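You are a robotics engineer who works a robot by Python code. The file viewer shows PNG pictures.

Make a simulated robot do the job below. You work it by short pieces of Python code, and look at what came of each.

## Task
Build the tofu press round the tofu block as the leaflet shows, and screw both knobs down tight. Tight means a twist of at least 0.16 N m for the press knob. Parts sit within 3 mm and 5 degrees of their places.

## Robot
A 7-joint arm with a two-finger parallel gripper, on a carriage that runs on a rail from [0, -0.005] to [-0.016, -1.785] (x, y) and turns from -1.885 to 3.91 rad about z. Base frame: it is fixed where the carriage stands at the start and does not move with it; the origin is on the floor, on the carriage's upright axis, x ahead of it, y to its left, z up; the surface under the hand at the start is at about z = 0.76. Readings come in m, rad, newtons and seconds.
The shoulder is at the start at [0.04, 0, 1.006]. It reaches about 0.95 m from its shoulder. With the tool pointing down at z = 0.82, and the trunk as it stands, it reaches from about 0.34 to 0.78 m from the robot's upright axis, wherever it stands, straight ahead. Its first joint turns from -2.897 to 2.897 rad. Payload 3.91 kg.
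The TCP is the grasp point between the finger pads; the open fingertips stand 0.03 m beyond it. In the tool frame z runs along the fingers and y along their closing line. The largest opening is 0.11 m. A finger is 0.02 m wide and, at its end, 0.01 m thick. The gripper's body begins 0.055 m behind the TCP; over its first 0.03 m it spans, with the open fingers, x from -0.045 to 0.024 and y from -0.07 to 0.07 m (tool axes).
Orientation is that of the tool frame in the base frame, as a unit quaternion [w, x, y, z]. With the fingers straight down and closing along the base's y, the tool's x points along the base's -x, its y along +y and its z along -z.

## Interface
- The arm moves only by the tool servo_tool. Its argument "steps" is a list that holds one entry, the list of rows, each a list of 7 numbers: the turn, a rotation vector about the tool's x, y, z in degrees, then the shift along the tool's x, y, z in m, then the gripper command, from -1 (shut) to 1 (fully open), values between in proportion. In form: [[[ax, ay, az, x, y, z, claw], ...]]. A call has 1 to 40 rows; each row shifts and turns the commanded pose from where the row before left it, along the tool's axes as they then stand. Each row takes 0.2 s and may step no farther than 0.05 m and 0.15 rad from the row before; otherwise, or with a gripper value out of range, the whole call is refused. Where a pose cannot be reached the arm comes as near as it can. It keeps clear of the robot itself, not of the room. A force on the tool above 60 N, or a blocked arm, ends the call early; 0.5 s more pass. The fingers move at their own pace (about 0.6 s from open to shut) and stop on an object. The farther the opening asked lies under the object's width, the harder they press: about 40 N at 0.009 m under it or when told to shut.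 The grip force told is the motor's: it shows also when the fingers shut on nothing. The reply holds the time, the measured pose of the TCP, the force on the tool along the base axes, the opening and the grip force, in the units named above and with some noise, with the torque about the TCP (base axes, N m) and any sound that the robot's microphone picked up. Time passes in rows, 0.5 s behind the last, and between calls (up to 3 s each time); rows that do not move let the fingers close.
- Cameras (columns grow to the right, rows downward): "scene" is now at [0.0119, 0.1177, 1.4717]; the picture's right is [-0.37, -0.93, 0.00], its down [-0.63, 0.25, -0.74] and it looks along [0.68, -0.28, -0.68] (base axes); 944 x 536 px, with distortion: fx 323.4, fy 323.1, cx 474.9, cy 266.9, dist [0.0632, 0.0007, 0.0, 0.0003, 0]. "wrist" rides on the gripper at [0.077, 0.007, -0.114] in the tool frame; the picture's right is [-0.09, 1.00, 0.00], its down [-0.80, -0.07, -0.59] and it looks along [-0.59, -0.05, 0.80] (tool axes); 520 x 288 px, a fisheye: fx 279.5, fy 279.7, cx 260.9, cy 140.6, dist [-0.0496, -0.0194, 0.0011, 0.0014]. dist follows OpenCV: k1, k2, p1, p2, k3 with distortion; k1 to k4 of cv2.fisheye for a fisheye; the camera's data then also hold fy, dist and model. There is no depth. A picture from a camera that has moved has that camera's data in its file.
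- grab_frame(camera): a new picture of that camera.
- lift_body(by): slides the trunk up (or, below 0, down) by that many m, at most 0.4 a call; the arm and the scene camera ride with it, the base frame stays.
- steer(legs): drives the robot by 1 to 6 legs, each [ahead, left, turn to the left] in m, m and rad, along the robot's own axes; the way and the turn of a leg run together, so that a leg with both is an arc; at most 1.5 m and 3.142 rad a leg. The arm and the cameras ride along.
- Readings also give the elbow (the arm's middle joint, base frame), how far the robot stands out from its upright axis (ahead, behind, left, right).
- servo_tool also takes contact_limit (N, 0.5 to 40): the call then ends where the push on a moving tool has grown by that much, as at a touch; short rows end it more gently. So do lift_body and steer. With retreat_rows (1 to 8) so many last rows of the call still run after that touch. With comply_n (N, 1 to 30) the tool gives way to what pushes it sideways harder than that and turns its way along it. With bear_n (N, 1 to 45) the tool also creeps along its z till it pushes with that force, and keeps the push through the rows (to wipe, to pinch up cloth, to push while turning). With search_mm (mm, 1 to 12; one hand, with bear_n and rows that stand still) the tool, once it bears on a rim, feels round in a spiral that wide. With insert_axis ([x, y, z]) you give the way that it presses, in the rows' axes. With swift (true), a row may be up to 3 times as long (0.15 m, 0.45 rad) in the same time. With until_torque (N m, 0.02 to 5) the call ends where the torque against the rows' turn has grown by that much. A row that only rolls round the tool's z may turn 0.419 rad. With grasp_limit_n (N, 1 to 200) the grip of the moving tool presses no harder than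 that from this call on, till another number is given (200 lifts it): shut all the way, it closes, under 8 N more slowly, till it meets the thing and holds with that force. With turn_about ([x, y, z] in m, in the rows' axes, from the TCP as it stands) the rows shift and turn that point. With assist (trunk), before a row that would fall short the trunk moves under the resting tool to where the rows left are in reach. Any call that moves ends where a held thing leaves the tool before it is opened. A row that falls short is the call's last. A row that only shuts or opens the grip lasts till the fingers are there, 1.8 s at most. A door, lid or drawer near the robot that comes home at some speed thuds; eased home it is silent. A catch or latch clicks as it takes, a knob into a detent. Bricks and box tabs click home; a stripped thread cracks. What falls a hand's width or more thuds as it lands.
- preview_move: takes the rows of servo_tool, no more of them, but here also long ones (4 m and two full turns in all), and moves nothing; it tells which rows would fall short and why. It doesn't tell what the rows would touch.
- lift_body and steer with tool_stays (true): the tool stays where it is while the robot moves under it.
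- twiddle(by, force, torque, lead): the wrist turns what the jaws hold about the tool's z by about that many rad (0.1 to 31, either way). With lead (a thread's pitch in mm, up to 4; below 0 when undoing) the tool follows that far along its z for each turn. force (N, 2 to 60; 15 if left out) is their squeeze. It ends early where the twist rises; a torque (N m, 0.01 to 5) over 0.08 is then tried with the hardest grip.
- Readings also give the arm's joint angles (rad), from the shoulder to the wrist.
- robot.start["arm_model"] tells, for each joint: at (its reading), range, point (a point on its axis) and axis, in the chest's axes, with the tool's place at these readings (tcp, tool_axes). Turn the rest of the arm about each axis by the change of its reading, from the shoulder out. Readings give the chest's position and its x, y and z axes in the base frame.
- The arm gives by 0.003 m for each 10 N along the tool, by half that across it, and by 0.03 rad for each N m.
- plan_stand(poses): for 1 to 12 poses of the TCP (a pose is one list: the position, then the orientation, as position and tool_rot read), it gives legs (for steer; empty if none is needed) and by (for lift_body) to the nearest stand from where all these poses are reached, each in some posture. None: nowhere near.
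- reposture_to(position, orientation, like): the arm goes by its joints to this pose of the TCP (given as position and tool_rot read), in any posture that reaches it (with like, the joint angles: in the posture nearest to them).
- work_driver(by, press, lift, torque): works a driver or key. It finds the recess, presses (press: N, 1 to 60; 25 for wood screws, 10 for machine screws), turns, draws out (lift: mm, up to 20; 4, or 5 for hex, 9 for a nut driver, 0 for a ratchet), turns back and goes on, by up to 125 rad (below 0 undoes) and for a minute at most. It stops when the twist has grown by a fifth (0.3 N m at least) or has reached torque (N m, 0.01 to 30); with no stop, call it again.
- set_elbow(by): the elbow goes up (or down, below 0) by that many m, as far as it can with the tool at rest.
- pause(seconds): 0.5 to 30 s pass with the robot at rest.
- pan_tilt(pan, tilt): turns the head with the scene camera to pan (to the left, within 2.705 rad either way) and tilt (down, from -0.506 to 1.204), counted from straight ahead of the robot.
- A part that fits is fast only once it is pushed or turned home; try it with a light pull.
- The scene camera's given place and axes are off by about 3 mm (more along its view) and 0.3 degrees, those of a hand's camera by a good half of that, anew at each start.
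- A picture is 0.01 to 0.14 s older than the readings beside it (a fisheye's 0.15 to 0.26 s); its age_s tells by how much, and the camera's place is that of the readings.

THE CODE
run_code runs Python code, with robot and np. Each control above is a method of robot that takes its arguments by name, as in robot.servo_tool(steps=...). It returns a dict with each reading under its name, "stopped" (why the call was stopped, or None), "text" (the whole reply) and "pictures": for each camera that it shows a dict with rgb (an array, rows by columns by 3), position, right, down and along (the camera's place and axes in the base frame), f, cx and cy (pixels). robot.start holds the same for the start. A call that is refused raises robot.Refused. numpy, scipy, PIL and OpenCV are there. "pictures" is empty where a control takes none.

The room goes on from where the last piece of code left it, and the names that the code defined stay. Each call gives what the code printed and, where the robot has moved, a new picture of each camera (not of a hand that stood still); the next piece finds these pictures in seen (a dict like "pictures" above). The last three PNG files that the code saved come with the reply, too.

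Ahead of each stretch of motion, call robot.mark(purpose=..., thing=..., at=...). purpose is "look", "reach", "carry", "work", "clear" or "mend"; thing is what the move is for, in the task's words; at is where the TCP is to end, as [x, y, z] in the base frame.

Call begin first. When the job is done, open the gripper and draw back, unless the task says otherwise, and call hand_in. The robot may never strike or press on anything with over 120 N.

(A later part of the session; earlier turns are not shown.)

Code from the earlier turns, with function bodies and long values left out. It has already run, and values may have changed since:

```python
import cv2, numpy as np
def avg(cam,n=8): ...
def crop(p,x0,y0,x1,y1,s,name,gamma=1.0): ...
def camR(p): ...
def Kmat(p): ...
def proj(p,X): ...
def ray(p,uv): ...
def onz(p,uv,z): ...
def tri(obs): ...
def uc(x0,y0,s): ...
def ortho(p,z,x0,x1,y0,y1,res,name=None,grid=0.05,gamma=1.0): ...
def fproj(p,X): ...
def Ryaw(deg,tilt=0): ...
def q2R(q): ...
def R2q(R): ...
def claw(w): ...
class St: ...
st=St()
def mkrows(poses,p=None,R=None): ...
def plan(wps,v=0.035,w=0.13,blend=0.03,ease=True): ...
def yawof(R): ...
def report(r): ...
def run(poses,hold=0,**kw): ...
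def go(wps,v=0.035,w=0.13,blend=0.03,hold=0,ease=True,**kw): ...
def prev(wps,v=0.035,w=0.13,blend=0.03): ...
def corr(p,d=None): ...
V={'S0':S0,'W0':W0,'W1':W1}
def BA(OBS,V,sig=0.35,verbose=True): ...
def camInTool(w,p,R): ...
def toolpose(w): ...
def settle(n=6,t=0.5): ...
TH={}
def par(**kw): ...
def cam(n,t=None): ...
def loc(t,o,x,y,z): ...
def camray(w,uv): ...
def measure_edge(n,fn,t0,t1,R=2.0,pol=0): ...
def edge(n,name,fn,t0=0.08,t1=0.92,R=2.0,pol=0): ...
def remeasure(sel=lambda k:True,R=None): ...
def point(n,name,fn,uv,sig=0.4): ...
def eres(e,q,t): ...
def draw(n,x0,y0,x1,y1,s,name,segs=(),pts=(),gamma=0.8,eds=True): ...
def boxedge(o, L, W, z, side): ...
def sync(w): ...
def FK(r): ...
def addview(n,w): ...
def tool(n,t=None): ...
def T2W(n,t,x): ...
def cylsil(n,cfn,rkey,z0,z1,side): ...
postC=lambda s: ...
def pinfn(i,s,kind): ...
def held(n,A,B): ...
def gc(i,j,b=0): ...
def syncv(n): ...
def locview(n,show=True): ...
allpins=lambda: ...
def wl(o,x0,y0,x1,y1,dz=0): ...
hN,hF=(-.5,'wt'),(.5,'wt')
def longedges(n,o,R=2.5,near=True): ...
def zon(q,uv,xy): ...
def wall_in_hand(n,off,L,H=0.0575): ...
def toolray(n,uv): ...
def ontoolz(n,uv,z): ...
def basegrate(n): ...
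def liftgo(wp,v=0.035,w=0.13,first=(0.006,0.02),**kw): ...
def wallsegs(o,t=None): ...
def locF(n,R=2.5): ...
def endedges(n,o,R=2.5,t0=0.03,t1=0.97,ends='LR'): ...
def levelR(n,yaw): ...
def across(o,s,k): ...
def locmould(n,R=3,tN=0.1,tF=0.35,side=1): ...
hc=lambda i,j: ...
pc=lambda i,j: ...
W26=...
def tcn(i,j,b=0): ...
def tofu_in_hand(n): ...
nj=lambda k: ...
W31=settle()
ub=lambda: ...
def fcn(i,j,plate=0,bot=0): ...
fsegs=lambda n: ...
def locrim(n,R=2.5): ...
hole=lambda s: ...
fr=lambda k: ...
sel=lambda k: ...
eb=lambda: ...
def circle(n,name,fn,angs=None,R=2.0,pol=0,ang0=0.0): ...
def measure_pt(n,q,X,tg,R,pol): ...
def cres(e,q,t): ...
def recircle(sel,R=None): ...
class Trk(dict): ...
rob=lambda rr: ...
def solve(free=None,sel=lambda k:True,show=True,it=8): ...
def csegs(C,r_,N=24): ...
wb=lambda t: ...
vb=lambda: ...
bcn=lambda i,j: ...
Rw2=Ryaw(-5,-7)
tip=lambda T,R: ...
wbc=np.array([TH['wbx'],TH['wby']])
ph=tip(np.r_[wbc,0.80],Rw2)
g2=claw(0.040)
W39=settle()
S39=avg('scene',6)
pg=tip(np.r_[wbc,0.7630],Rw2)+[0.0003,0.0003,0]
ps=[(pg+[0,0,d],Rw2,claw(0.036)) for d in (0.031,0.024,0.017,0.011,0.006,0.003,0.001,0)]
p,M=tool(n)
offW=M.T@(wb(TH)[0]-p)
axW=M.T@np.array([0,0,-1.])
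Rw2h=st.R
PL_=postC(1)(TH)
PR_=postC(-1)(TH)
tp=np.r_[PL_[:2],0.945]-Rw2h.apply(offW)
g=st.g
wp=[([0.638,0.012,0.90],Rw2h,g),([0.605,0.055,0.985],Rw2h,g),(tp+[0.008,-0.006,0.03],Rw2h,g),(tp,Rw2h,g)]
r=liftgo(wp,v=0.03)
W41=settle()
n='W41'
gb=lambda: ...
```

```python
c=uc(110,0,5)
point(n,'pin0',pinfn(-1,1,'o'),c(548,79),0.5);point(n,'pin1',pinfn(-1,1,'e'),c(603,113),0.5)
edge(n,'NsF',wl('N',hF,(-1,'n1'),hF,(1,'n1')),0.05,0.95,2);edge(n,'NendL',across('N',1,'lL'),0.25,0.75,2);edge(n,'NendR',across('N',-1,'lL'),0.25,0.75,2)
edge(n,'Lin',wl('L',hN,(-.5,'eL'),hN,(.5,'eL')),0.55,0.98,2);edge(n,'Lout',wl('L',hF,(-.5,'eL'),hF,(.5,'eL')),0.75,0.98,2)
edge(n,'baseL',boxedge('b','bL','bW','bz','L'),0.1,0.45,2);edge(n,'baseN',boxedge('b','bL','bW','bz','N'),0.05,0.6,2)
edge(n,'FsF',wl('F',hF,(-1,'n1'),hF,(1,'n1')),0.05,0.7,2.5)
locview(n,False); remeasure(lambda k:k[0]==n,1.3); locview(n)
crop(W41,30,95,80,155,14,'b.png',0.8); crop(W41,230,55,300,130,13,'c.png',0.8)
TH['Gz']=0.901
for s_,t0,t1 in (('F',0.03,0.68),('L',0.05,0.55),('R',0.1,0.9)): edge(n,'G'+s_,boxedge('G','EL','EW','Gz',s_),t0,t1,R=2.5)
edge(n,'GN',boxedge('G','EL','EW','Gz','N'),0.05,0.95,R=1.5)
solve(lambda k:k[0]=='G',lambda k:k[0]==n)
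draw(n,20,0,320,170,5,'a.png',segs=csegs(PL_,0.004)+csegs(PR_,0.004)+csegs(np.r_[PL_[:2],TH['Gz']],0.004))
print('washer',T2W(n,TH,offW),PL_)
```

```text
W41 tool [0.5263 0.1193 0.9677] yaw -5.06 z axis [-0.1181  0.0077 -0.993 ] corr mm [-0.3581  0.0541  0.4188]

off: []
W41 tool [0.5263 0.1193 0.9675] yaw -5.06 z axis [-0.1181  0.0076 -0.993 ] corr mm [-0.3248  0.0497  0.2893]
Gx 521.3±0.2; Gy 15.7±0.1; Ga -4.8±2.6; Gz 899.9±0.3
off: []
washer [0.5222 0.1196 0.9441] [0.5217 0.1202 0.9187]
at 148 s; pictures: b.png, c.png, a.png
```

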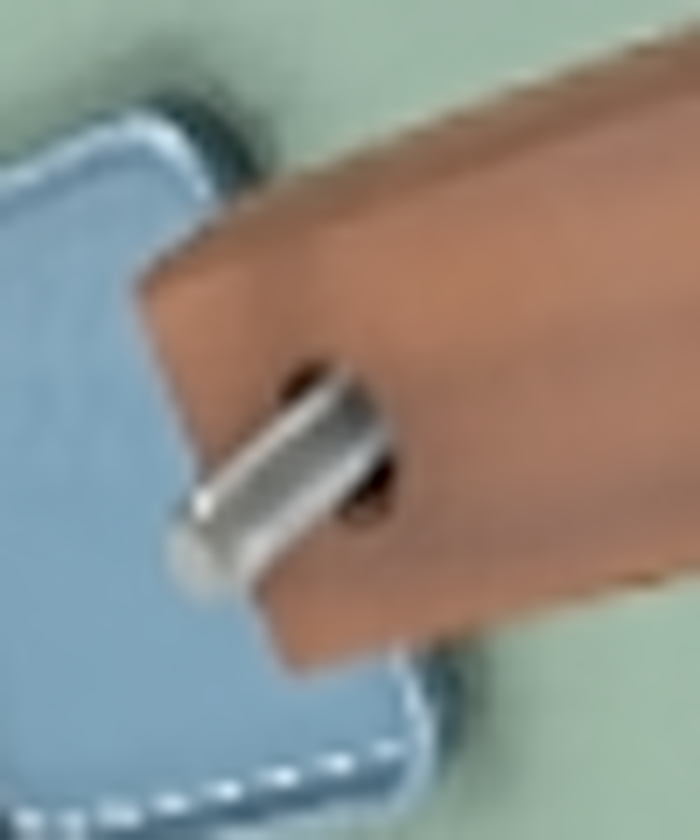

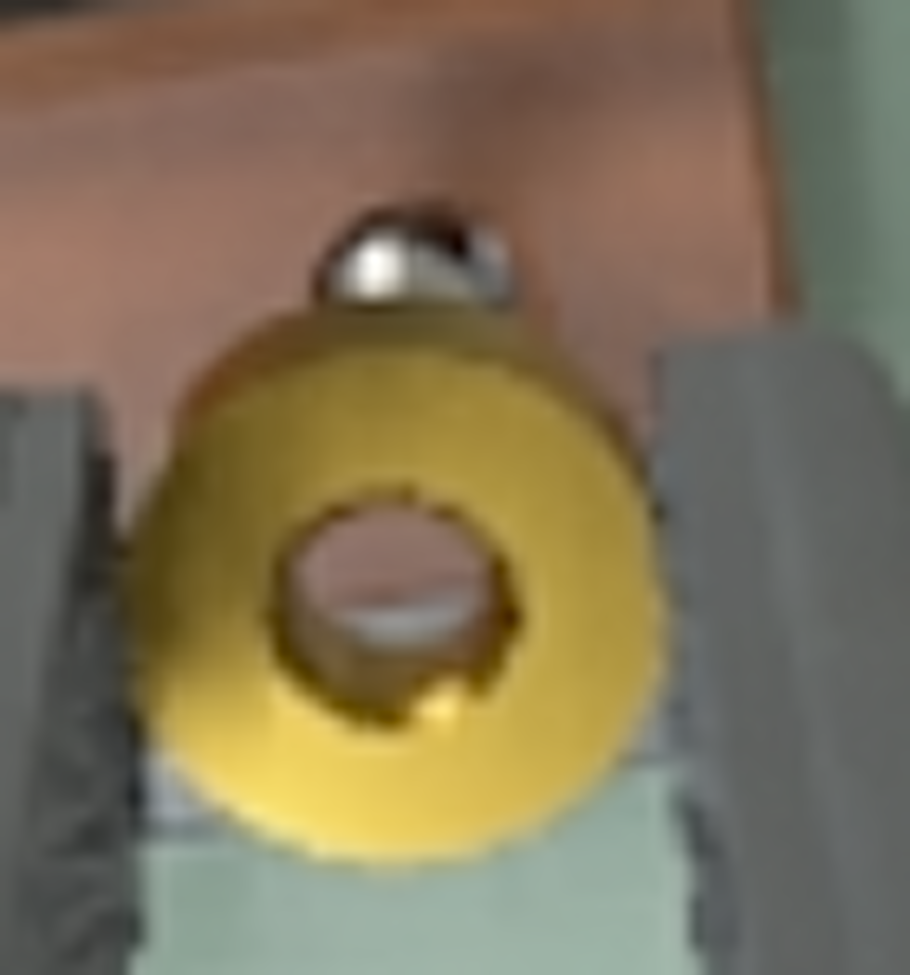

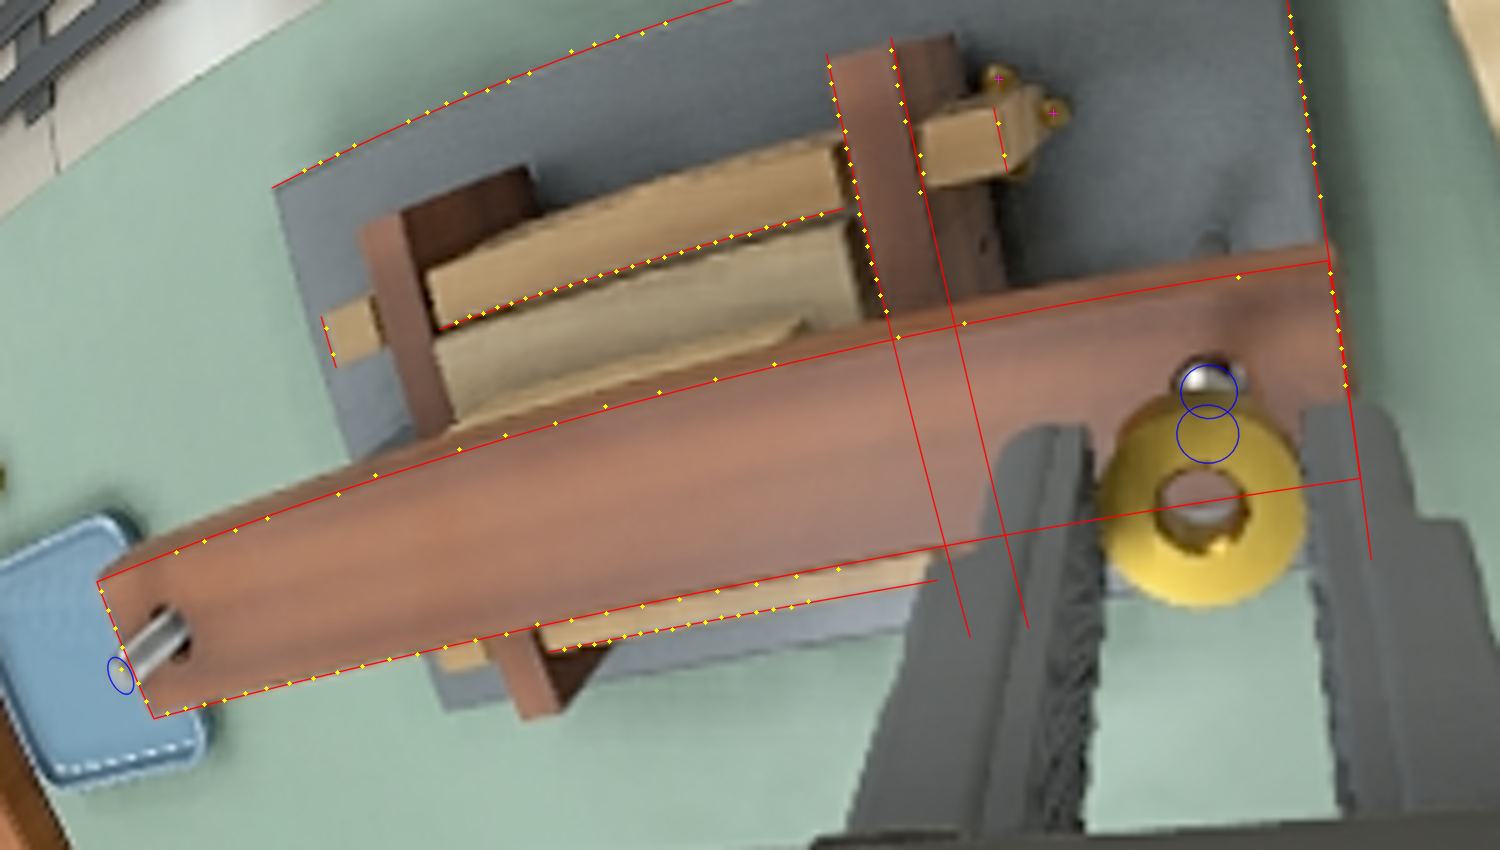

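```python
syncv(n)
cur=T2W(n,TH,offW); base_=st.p+np.r_[(PL_[:2]-cur[:2])*0.8,-cur[2]]
ps=[(base_+[0,0,z],st.R,st.g) for z in (0.939,0.934,0.930,0.928,0.926,0.923,0.919,0.915,0.912,0.910,0.9085,0.907)]
r=run(ps,contact_limit=3)
W42=settle(); addview('W42',W42); n='W42'
print('washer top',T2W(n,TH,offW))
crop(W42,180,30,340,150,7,'a.png',0.8)
S42=avg('scene',6); crop(S42,365,275,425,345,13,'b.png',0.8)
```

```text
t 151.7 pos [0.5248, 0.1185, 0.9301] err mm [-1.2 -1.2 -0.3] rot err deg [-0.02  0.2   0.  ] F [-0.2, -0.3, 0.1] T [-0.01, 0.02, -0.01] w 0.0229 gf 23.3 stopped stopped in row 12: the force on the tool changed by as much as was asked; the commanded pose now lies on the row's line, as far along as the tool got
    ['joint angles: [-0.199, 0.496, 0.038, 1.726, 0.019, 1.035, 0.311]', "joints allow a turn about the tool's z of: [3.491, -4.189]", 'chest position: [0.0003, -0.0001, 1.0068]', 'stops so far: 1, the hardest at 106 N', "stopped in row 12: the force on the tool changed by as much as was asked; the commanded pose now lies on the row's line, as far along as the tool got"]
settled [0.5246 0.1188 0.9319] yaw -5.00 err mm [-0.2  0.3  1.8] rot err [-0.1  -0.13  0.08] F [0.08, -0.51, 0.33] w 0.0229 gf 24.2
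washer top [0.5205 0.1191 0.9085]
at 152 s; pictures: scene, wrist, a.png, b.png
```

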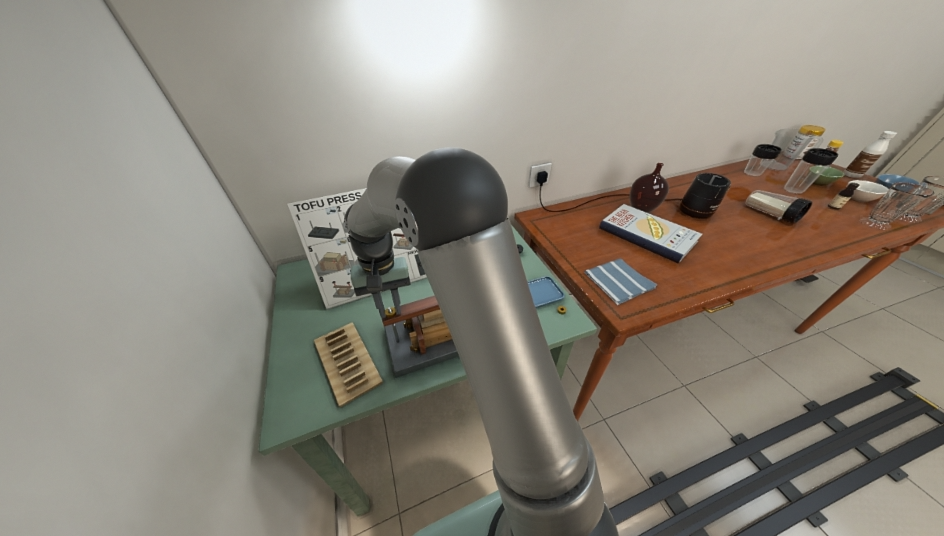

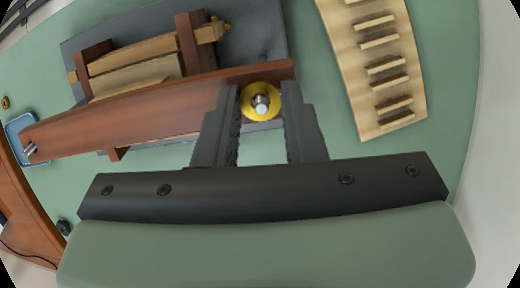

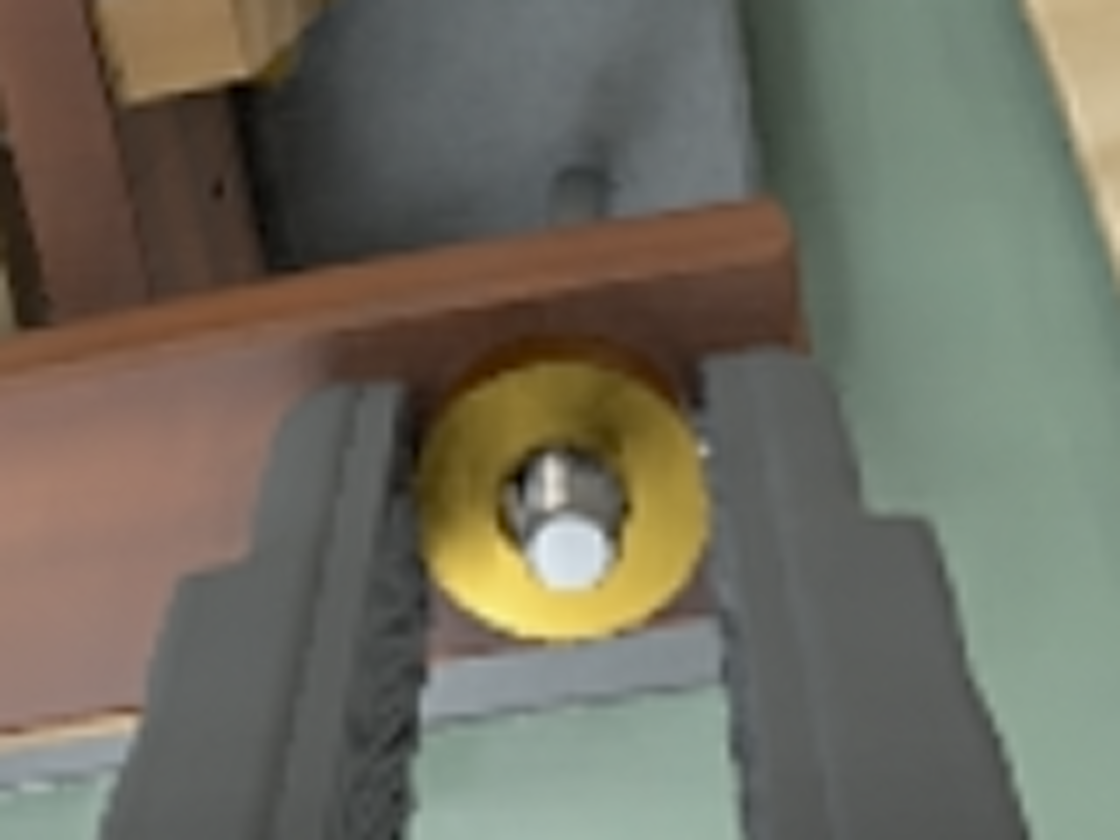

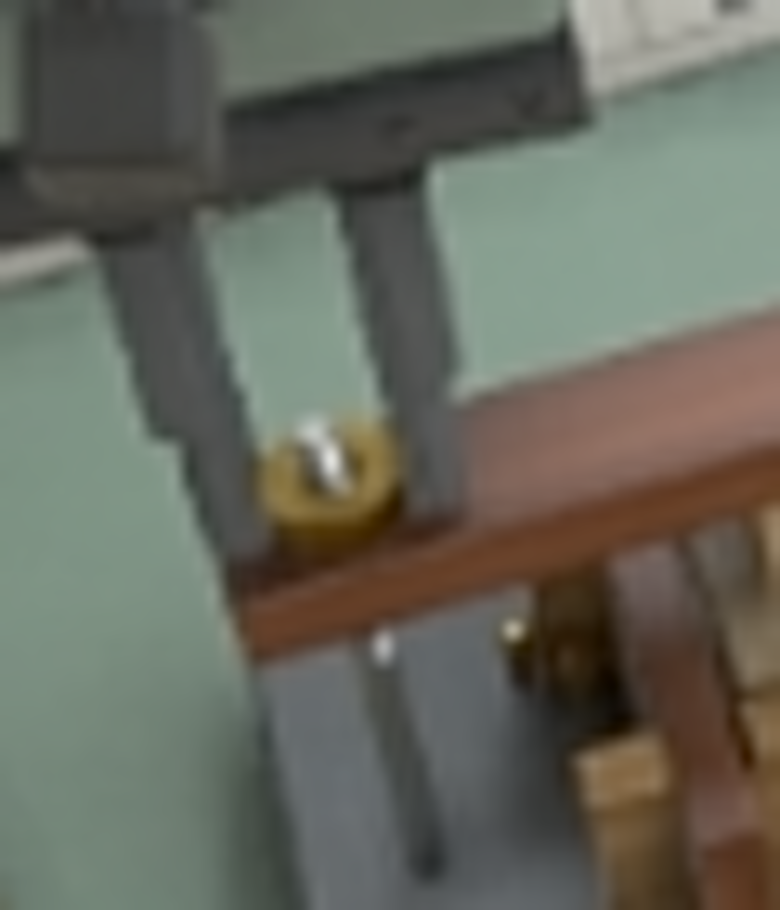

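```python
st.p=np.array([0.5255,0.1195,0.9312]); st.R=V['W42']['tR']; g=claw(0.036)
robot.mark(purpose='clear',thing='washer',at=[0.5255,0.1195,0.97])
r=run([(st.p.copy(),st.R,g)])
R0=Ryaw(0); wac=np.array([TH['wax'],TH['way']]); ph=np.r_[wac,0.83]; g2=claw(0.040)
robot.mark(purpose='reach',thing='washer',at=[wac[0],wac[1],0.792])
wp=[(np.r_[st.p[:2],0.972],st.R,g),([0.51,0.04,0.98],Ryaw(-4,-5),g2),([0.485,-0.17,0.975],Ryaw(-2,-2),g2),([0.474,-0.32,0.90],R0,g2),(ph+[0,0,0.025],R0,g2),(ph,R0,g2)]
prev(wp); r=go(wp,v=0.036)
W43=settle(); addview('W43',W43); n='W43'
wa=lambda t:(np.array([t['wax'],t['way'],t['wbz']]),t['wR'])
draw(n,130,0,400,170,5,'a.png',segs=csegs(*wa(TH)))
S43=avg('scene',6); crop(S43,365,265,505,375,8,'b.png',0.8)
```

```text
t 152.7 pos [0.5248, 0.1185, 0.9301] err mm [-0.7 -1.  -1.1] rot err deg [ 0.1   0.13 -0.08] F [0.7, -0.5, -0.8] T [0.02, 0.02, 0.02] w 0.0359 gf 0.0 stopped None
    ['mean force: [-0.05, 0.21, 0.02]', 'joint angles: [-0.199, 0.496, 0.038, 1.726, 0.019, 1.035, 0.311]', "joints allow a turn about the tool's z of: [3.491, -4.189]", 'chest position: [0.0003, -0.0001, 1.0069]', 'stops so far: 1, the hardest at 106 N']
every row is in reach
t 156.8 pos [0.4712, -0.3333, 0.8262] err mm [-1.8  1.3 -3.8] rot err deg [ 0.34 -0.11  0.  ] F [0.1, -0.6, -1.2] T [0.0, 0.03, -0.01] w 0.0402 gf 0.0 stopped None
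    ['joint angles: [0.579, 0.707, -0.108, 1.696, 0.112, 0.745, -0.745]', "joints allow a turn about the tool's z of: [4.363, -3.142]", 'chest position: [0.0003, -0.0001, 1.0069]', 'stops so far: 1, the hardest at 106 N']
settled [ 0.4719 -0.3345  0.8279] yaw 0.03 err mm [-1.1  0.1 -2.1] rot err [ 0.23 -0.13  0.03] F [0.21, -0.01, 0.25] w 0.0402 gf 0.0
at 157 s; pictures: scene, wrist, a.png, b.png
```

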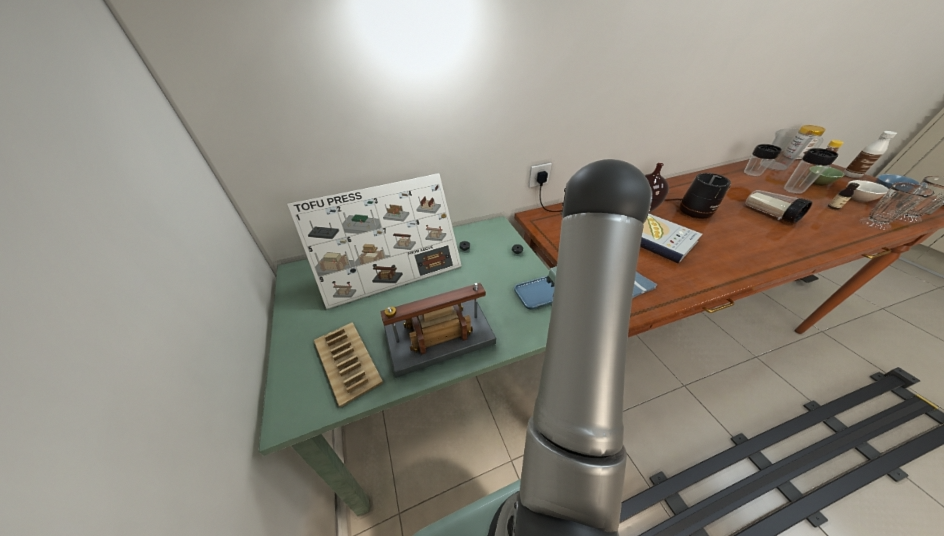

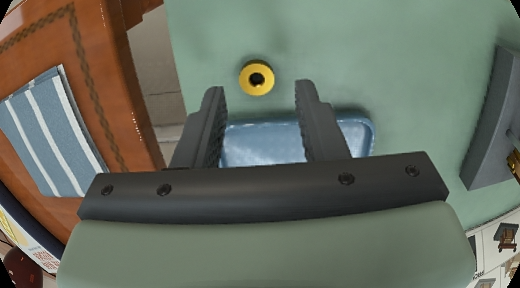

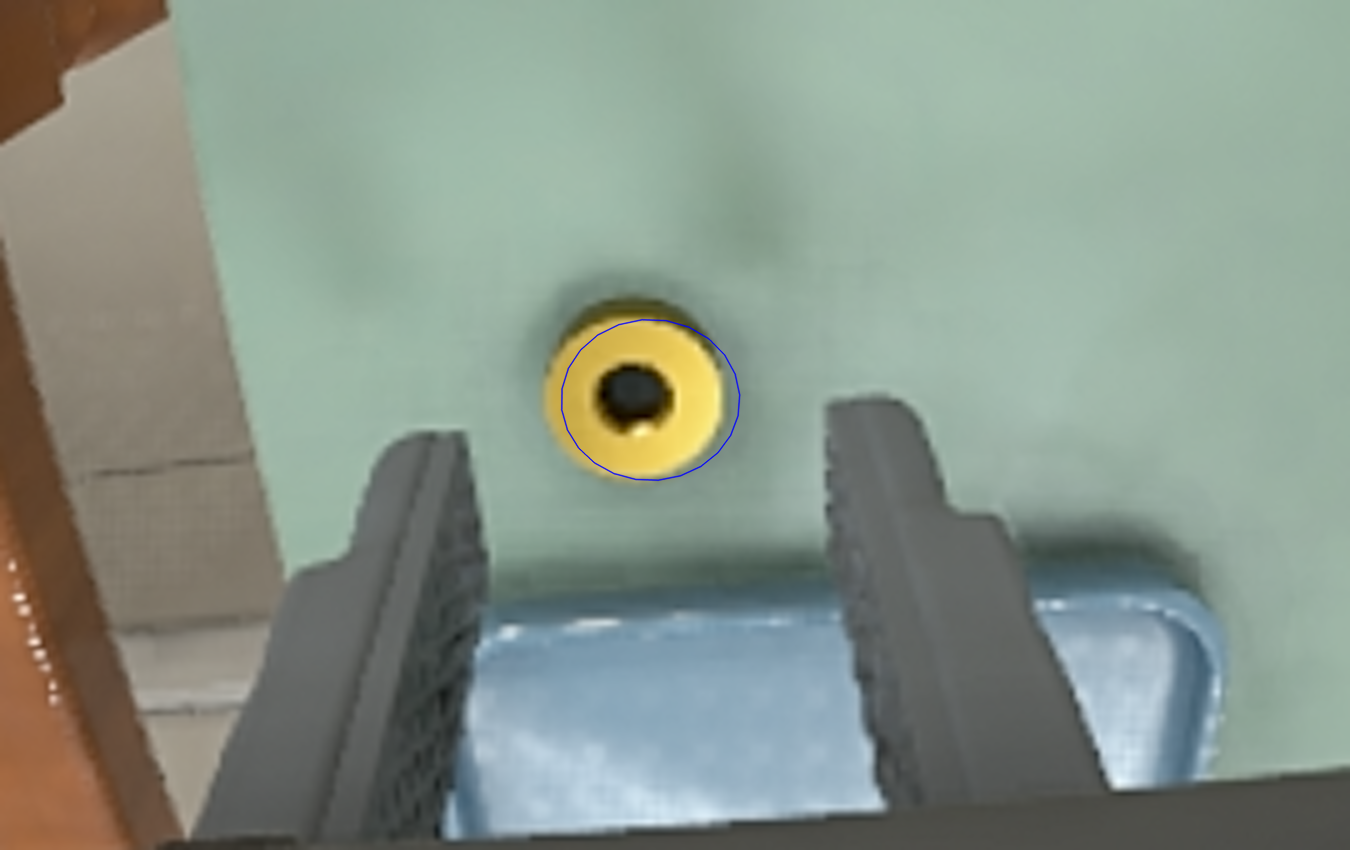

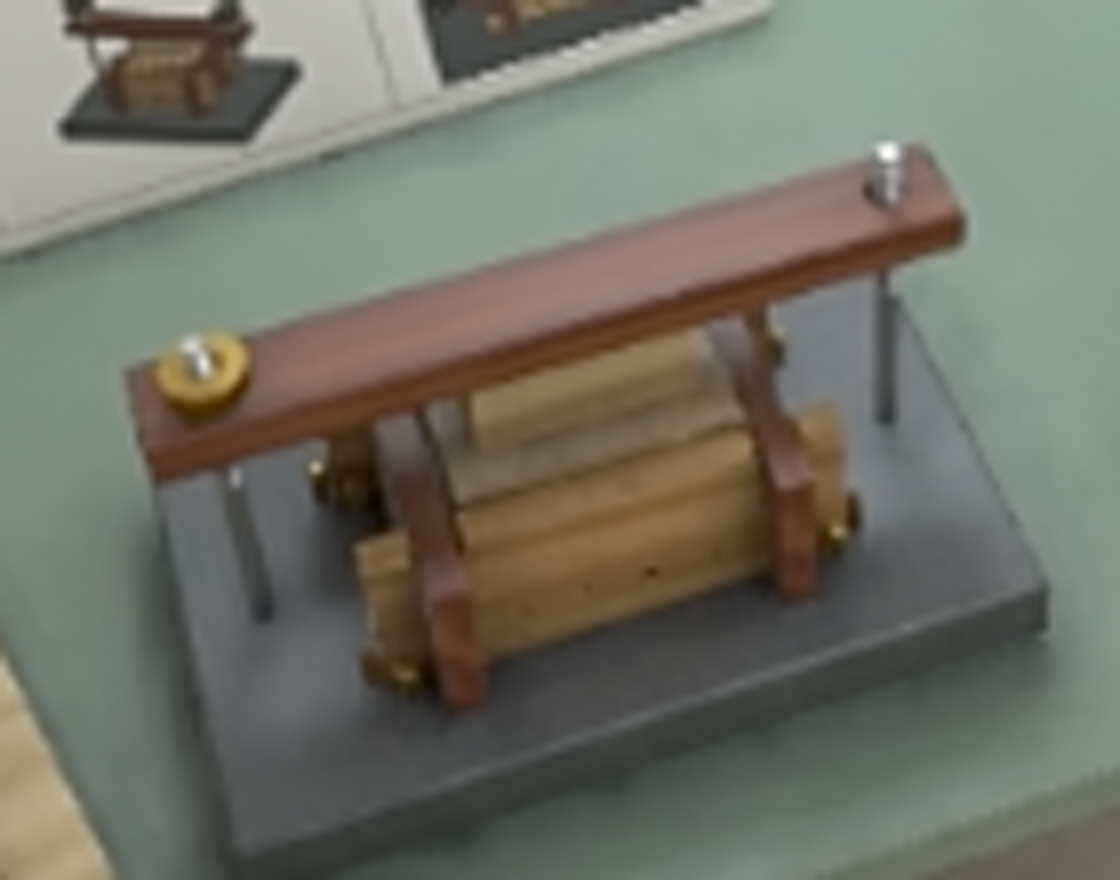

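```python
c=uc(130,0,5); X=onz(cam(n),[c(634,399)],TH['wbz'])[0]; TH['wax'],TH['way']=X[:2]
circle(n,'wa',wa,R=1.5); solve(lambda k:k in('wax','way'),lambda k:k==(n,'wa'))
syncv(n); pg=np.array([TH['wax'],TH['way'],0.7928])
ps=[(pg+[0,0,d],R0,claw(0.036)) for d in (0.029,0.023,0.017,0.011,0.006,0.003,0.001,0)]
r=run(ps,contact_limit=4)
if abs(r['position'][2]-pg[2])<0.004:
    if r['stopped']: st.p=np.r_[pg[:2],r['position'][2]]; st.R=R0
    r=run([(st.p.copy(),R0,claw(0.017))])
    W44=settle(); addview('W44',W44); n='W44'
    par(ux=(0.,0.003),uy=(0.,0.0005),uz=(0.0237,0.0008))
    uw=lambda n:(lambda t:(T2W(n,t,[t['ux'],t['uy'],t['uz']]),t['wR']))
    circle(n,'uw',uw(n),np.r_[np.arange(-60,61,10),np.arange(130,231,10)],R=3); solve(lambda k:k[0]=='u',lambda k:k==(n,'uw'),False); recircle(lambda k:k[0]==n,1.5); solve(lambda k:k[0]=='u',lambda k:k==(n,'uw'))
    draw(n,180,40,340,160,8,'a.png',segs=csegs(*uw(n)(TH)))
```

```text
wax 472.5±0.1; way -336.8±0.1
off: []
t 159.6 pos [0.4743, -0.3372, 0.7928] err mm [ 1.8 -0.4  0. ] rot err deg [ 0.23 -0.11  0.  ] F [-0.2, 0.1, 0.2] T [-0.01, 0.0, -0.01] w 0.0358 gf 0.1 stopped None
    ['joint angles: [0.59, 0.775, -0.099, 1.684, 0.117, 0.689, -0.754]', "joints allow a turn about the tool's z of: [4.363, -3.142]", 'chest position: [0.0004, -0.0001, 1.0069]', 'stops so far: 1, the hardest at 106 N']
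t 160.3 pos [0.4742, -0.3369, 0.7928] err mm [ 1.7 -0.1  0. ] rot err deg [-0.23  0.    0.23] F [0.4, -0.2, -0.9] T [0.01, 0.02, -0.03] w 0.0214 gf 19.2 stopped None
    ['mean force: [0.03, 0.0, 0.06]', 'joint angles: [0.581, 0.775, -0.106, 1.686, 0.112, 0.684, -0.745]', "joints allow a turn about the tool's z of: [4.363, -3.142]", 'chest position: [0.0003, -0.0001, 1.0068]', 'stops so far: 1, the hardest at 106 N']
settled [ 0.4744 -0.3374  0.7936] yaw 0.10 err mm [ 2.  -0.6  0.8] rot err [-0.23  0.03  0.1 ] F [0.02, 0.37, 0.03] w 0.0214 gf 18.3
ux 0.9±0.3; uy 0.0±0.1; uz 24.4±0.6
off: []
at 161 s; pictures: scene, wrist, a.png
```

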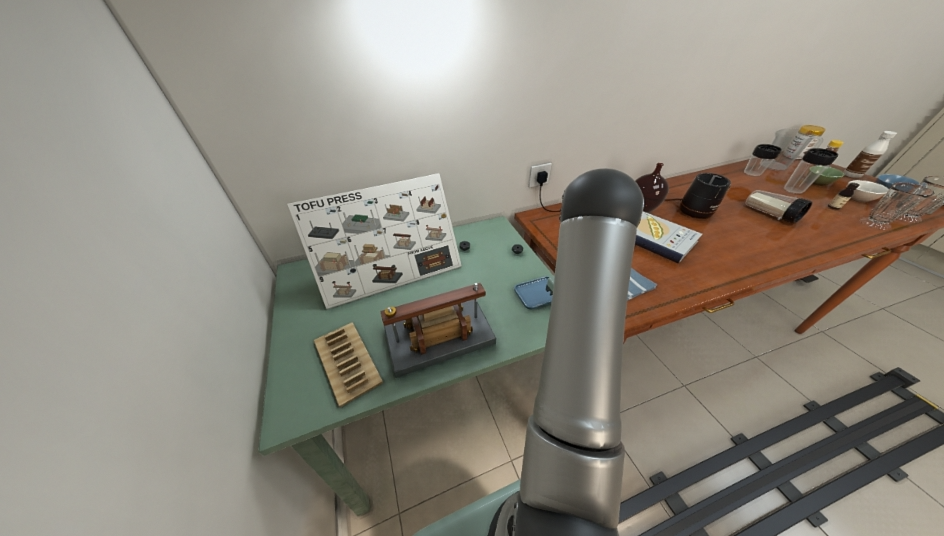

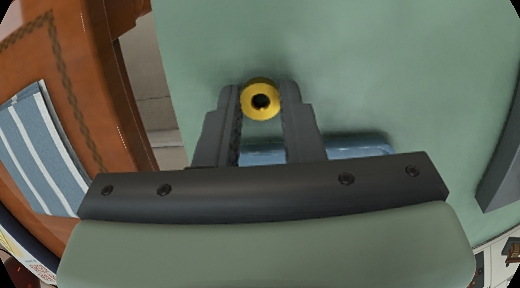

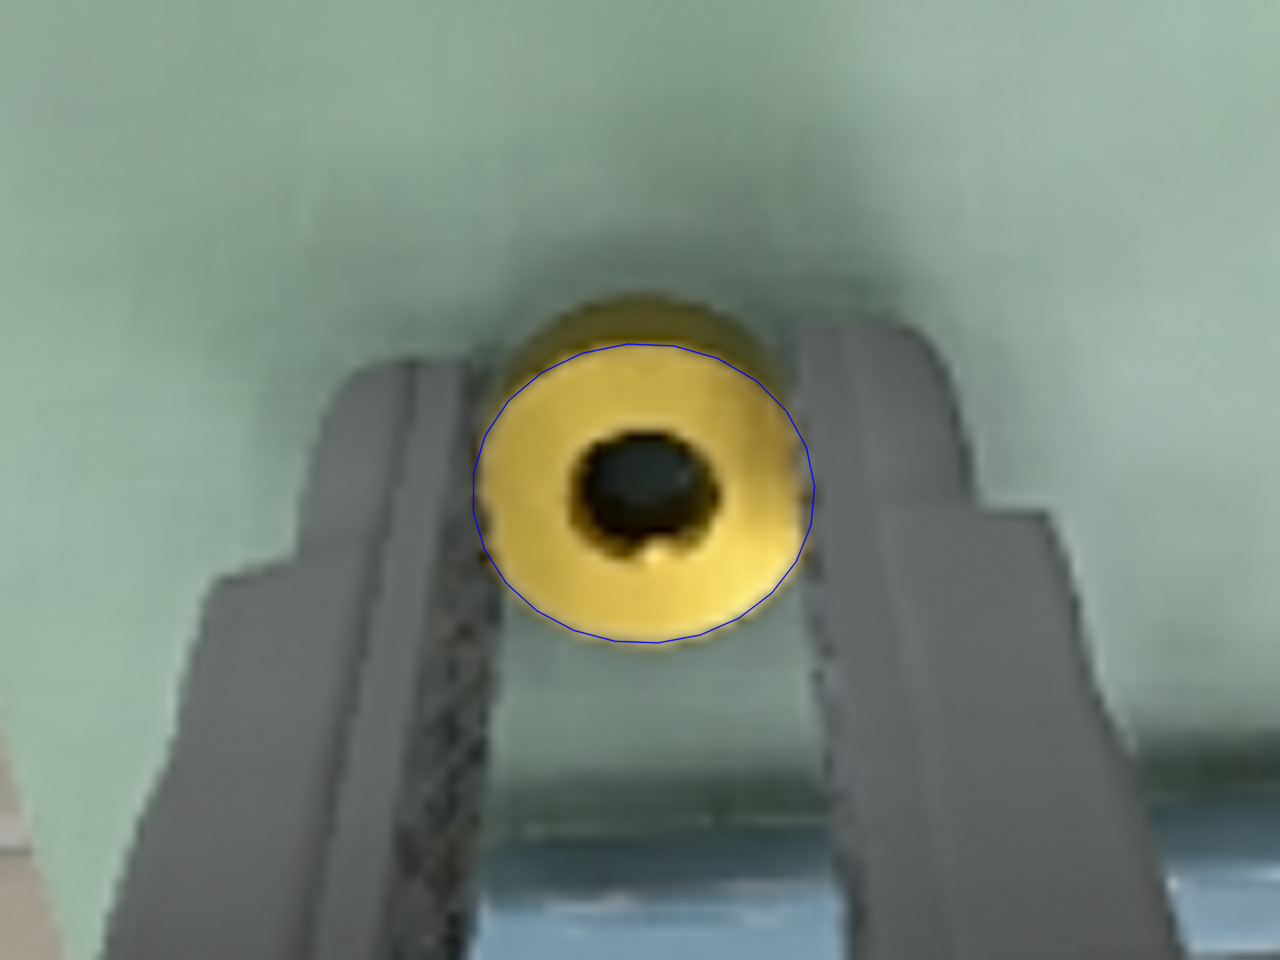

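```python
offW=np.array([TH['ux'],TH['uy'],TH['uz']]); st.p=np.array([0.4738,-0.337,0.793]); st.R=R0
tp=np.r_[PR_[:2],0.945]-R0.apply(offW)
robot.mark(purpose='carry',thing='washer',at=list(np.r_[PR_[:2],0.9085]-R0.apply(offW)))
g=st.g
wp=[([0.478,-0.315,0.88],R0,g),([0.503,-0.17,0.99],R0,g),(tp+[-0.002,-0.008,0.028],R0,g),(tp,R0,g)]
r=liftgo(wp,v=0.032)
W45=settle(); addview('W45',W45); n='W45'
def locR(n,R=2.5):
    edge(n,'NsF',wl('N',hF,(-1,'n1'),hF,(1,'n1')),0.05,0.95,R);edge(n,'NendL',across('N',1,'lL'),0.25,0.75,R);edge(n,'NendR',across('N',-1,'lL'),0.25,0.75,R)
    edge(n,'Rin',wl('R',hF,(-.5,'eL'),hF,(.5,'eL')),0.6,0.85,R)
    edge(n,'baseR',boxedge('b','bL','bW','bz','R'),0.25,0.45,R)
    edge(n,'GF',boxedge('G','EL','EW','Gz','F'),0.3,0.95,R);edge(n,'GL',boxedge('G','EL','EW','Gz','L'),0.1,0.9,R);edge(n,'GR',boxedge('G','EL','EW','Gz','R'),0.05,0.45,R)
locR(n,3); locview(n,False); remeasure(lambda k:k[0]==n,1.3); locview(n)
circle(n,'uw',uw(n),np.r_[np.arange(-60,61,10),np.arange(130,231,10)],R=1.5); solve(lambda k:k[0]=='u',lambda k:k==(n,'uw')); offW=np.array([TH['ux'],TH['uy'],TH['uz']])
draw(n,200,0,500,170,5,'a.png',segs=csegs(PL_,0.004)+csegs(PR_,0.004)+csegs(np.r_[PR_[:2],TH['Gz']],0.004)+csegs(*uw(n)(TH)),pts=allpins())
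print('washer',T2W(n,TH,offW),PR_)
```

```text
t 164.2 pos [0.5189, -0.0886, 0.9685] err mm [-1.6  0.6 -0.9] rot err deg [0.11 0.   0.11] F [0.6, -0.5, -0.2] T [-0.01, 0.0, 0.0] w 0.0214 gf 19.0 stopped None
    ['joint angles: [0.138, 0.361, -0.054, 1.815, 0.026, 0.963, -0.204]', "joints allow a turn about the tool's z of: [4.014, -3.665]", 'chest position: [0.0003, -0.0001, 1.0069]', 'stops so far: 1, the hardest at 106 N']
settled [ 0.5193 -0.0884  0.9705] yaw 0.05 err mm [-1.2  0.8  1.1] rot err [ 0.11 -0.15  0.05] F [-0.11, 0.15, 0.0] w 0.0214 gf 19.1
W45 tool [ 0.5195 -0.0881  0.9692] yaw 0.04 z axis [ 0.0024  0.0021 -1.    ] corr mm [ 0.2214  0.3222 -1.308 ]

off: [('W45', 'Rin', 0.8)]
W45 tool [ 0.5201 -0.0881  0.969 ] yaw 0.04 z axis [ 0.0028  0.0021 -1.    ] corr mm [ 0.7775  0.3217 -1.4904]
ux 1.2±0.3; uy 0.1±0.1; uz 23.7±0.6
off: []
washer [ 0.5189 -0.088   0.9453] [ 0.5196 -0.0892  0.9187]
at 165 s; pictures: scene, wrist, a.png
```

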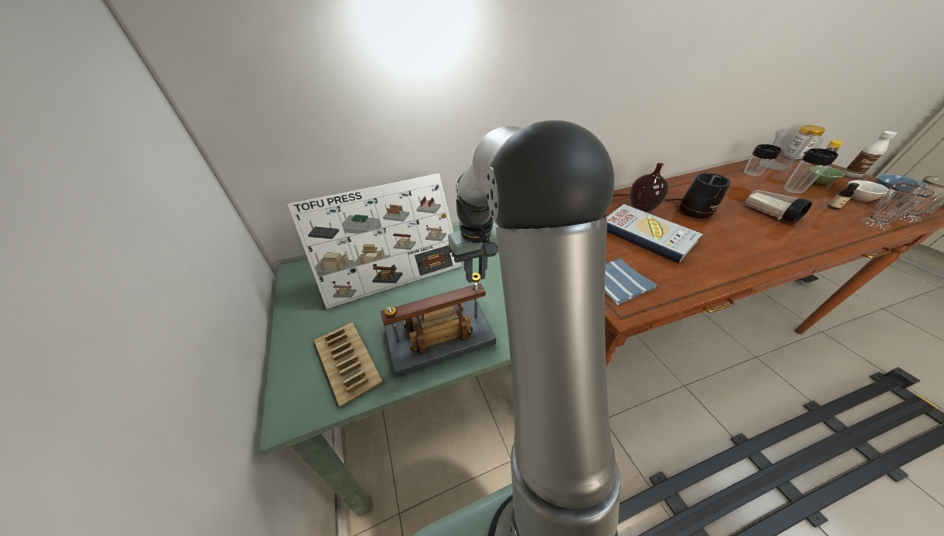

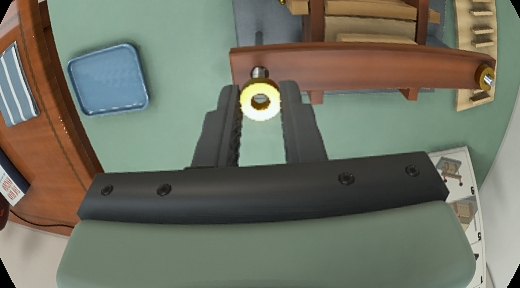

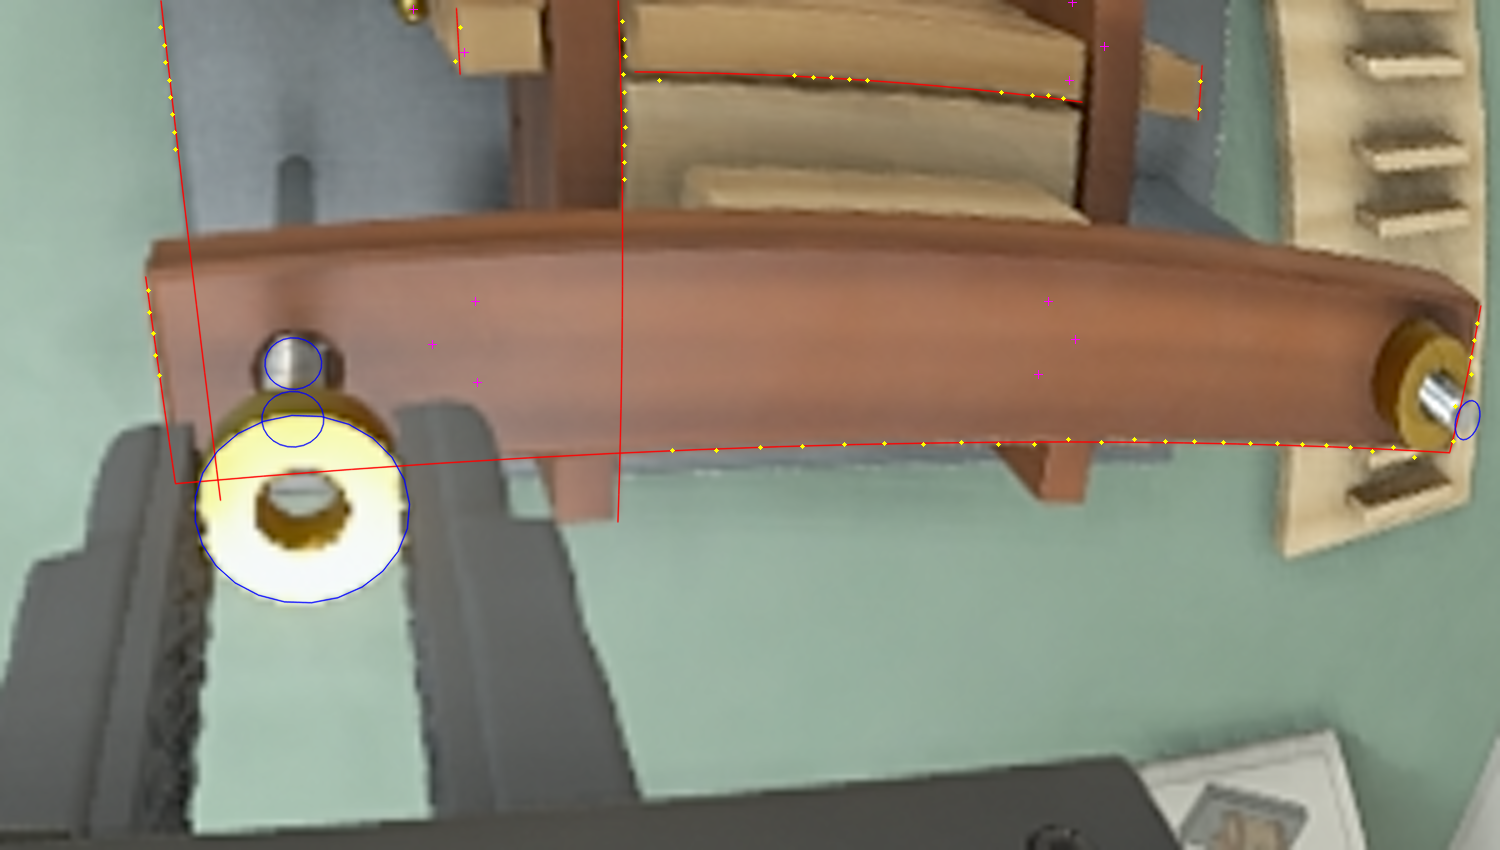

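```python
syncv(n)
cur=T2W(n,TH,offW); base_=st.p+np.array([0.0002,-0.0006,-cur[2]])
ps=[(base_+[0,0,z],st.R,st.g) for z in (0.940,0.934,0.930,0.928,0.926,0.923,0.919,0.915,0.912,0.910,0.9085,0.907,0.906)]
r=run(ps,contact_limit=3)
W46=settle(); addview('W46',W46); n='W46'
print('washer top',T2W(n,TH,offW))
crop(W46,180,30,340,150,7,'a.png',0.8)
crop(W31,115,125,175,185,12,'b.png',0.7); crop(W26,430,160,490,220,12,'c.png',0.7)
```

```text
t 166.5 pos [0.5204, -0.0882, 0.9494] err mm [ 0.1  0.5 19.7] rot err deg [-0.01  0.16  0.08] F [-0.7, -0.1, -0.2] T [0.02, 0.0, 0.01] w 0.0214 gf 18.3 stopped stopped in row 6: the force on the tool changed by as much as was asked; the commanded pose now lies on the row's line, as far along as the tool got
    ['joint angles: [0.14, 0.389, -0.052, 1.834, 0.028, 0.918, -0.208]', "joints allow a turn about the tool's z of: [4.014, -3.665]", 'chest position: [0.0003, -0.0001, 1.0068]', 'stops so far: 1, the hardest at 106 N', "stopped in row 6: the force on the tool changed by as much as was asked; the commanded pose now lies on the row's line, as far along as the tool got"]
settled [ 0.5215 -0.0902  0.9515] yaw 0.09 err mm [ 1.1 -2.   2.1] rot err [-0.07 -0.15 -0.02] F [0.12, 0.12, -0.09] w 0.0214 gf 18.7
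washer top [ 0.5204 -0.0901  0.9278]
at 167 s; pictures: scene, wrist, a.png, b.png, c.png
```

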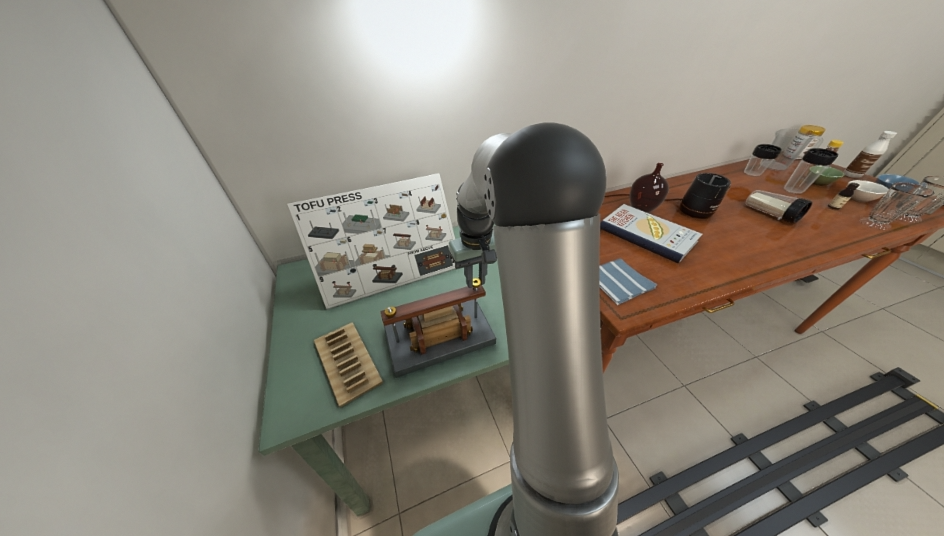

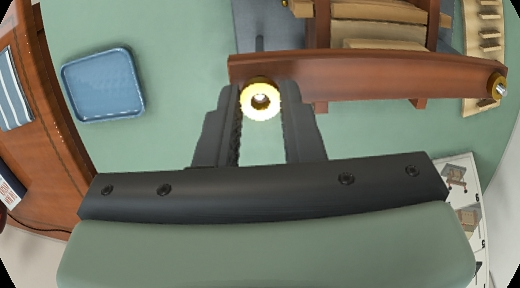

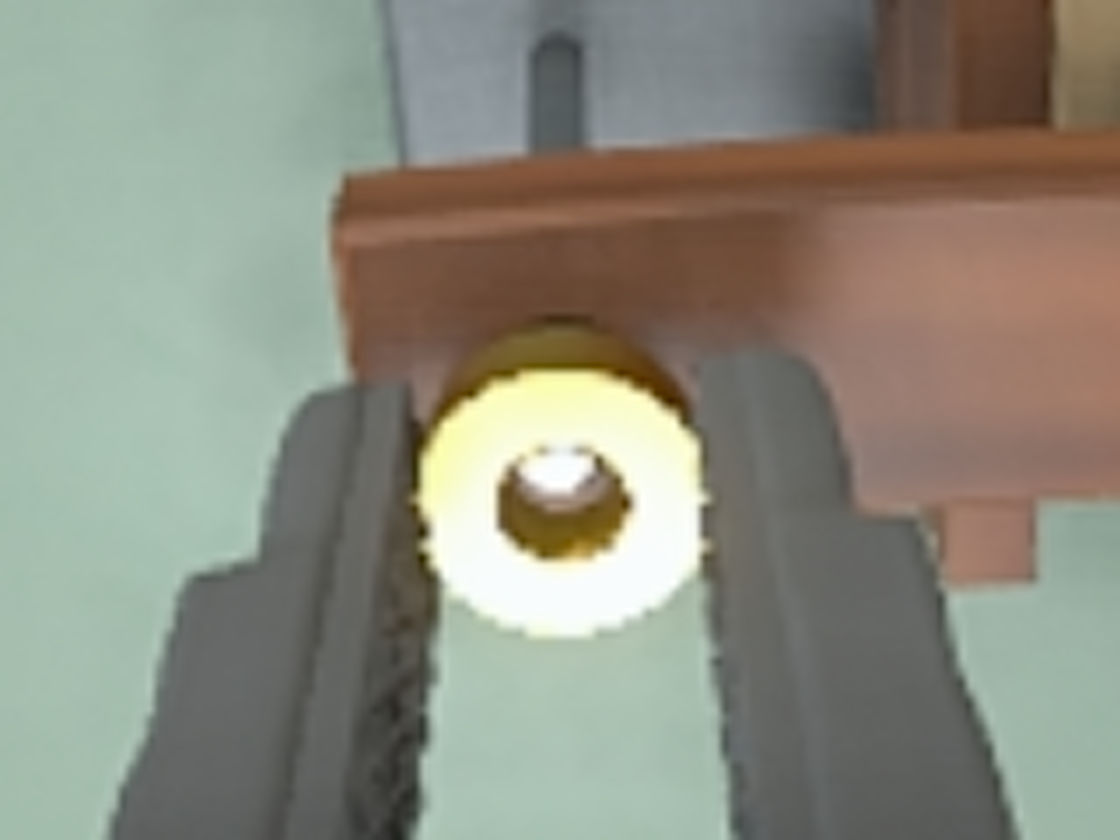

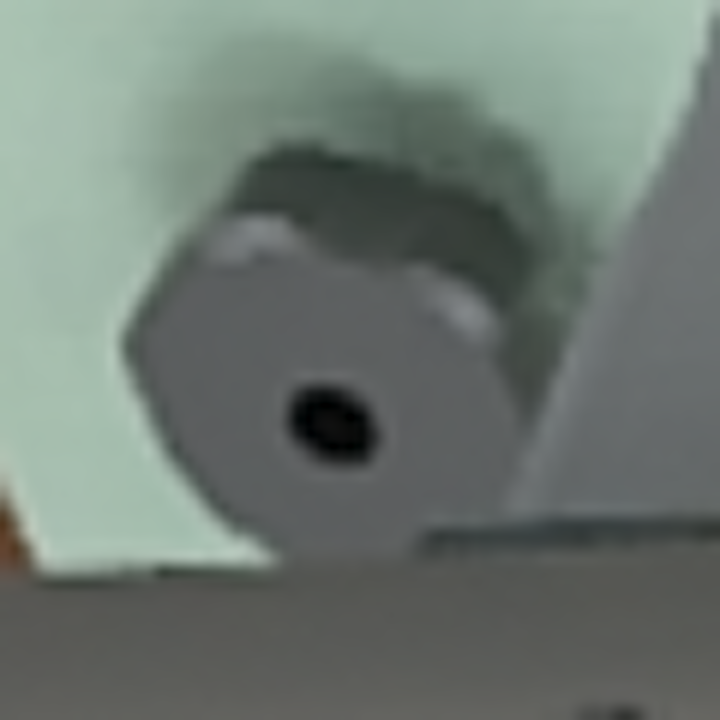

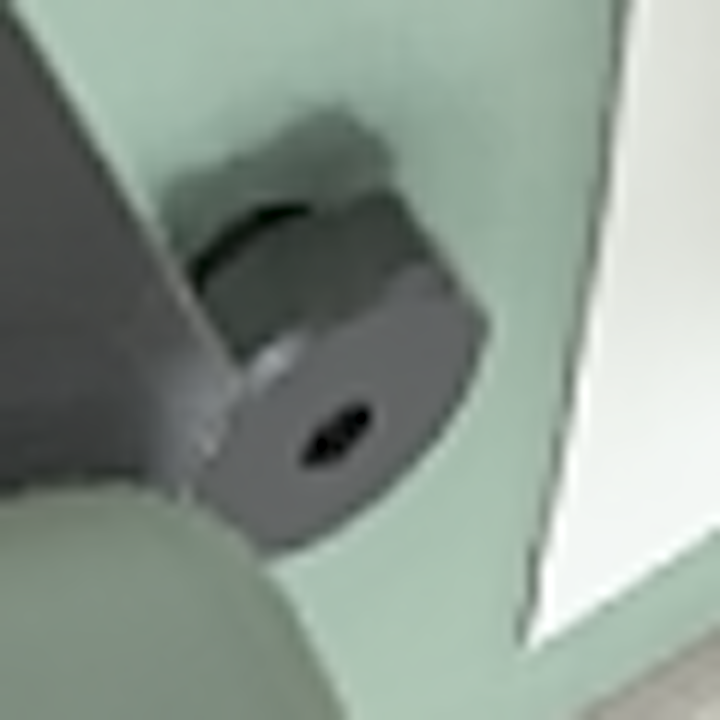

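```python
locR(n,3); locview(n,False); remeasure(lambda k:k[0]==n,1.3)
for sd in (-1,1): edge(n,'postb%d'%sd,cylsil(n,postC(-1),'postr',0.797,0.835,sd),0,1,R=2)
locview(n)
cur=T2W(n,TH,offW); print(cur,PR_)
draw(n,235,70,285,125,18,'a.png',segs=csegs(PR_,0.0032)+csegs(cur,0.0052)+csegs(cur-[0,0,0.0085],0.0052)+csegs(cur,0.0121),gamma=1.6,eds=False)
```

```text
W46 tool [ 0.5212 -0.0889  0.9502] yaw 0.09 z axis [ 0.0023  0.0011 -1.    ] corr mm [-0.3084  1.3117 -1.3222]

off: [('W46', 'Rin', 0.7)]
W46 tool [ 0.5212 -0.0888  0.95  ] yaw 0.10 z axis [ 0.0023  0.0017 -1.    ] corr mm [-0.3146  1.385  -1.4618]
[ 0.52   -0.0887  0.9264] [ 0.5196 -0.0892  0.9187]
at 167 s; pictures: a.png
```

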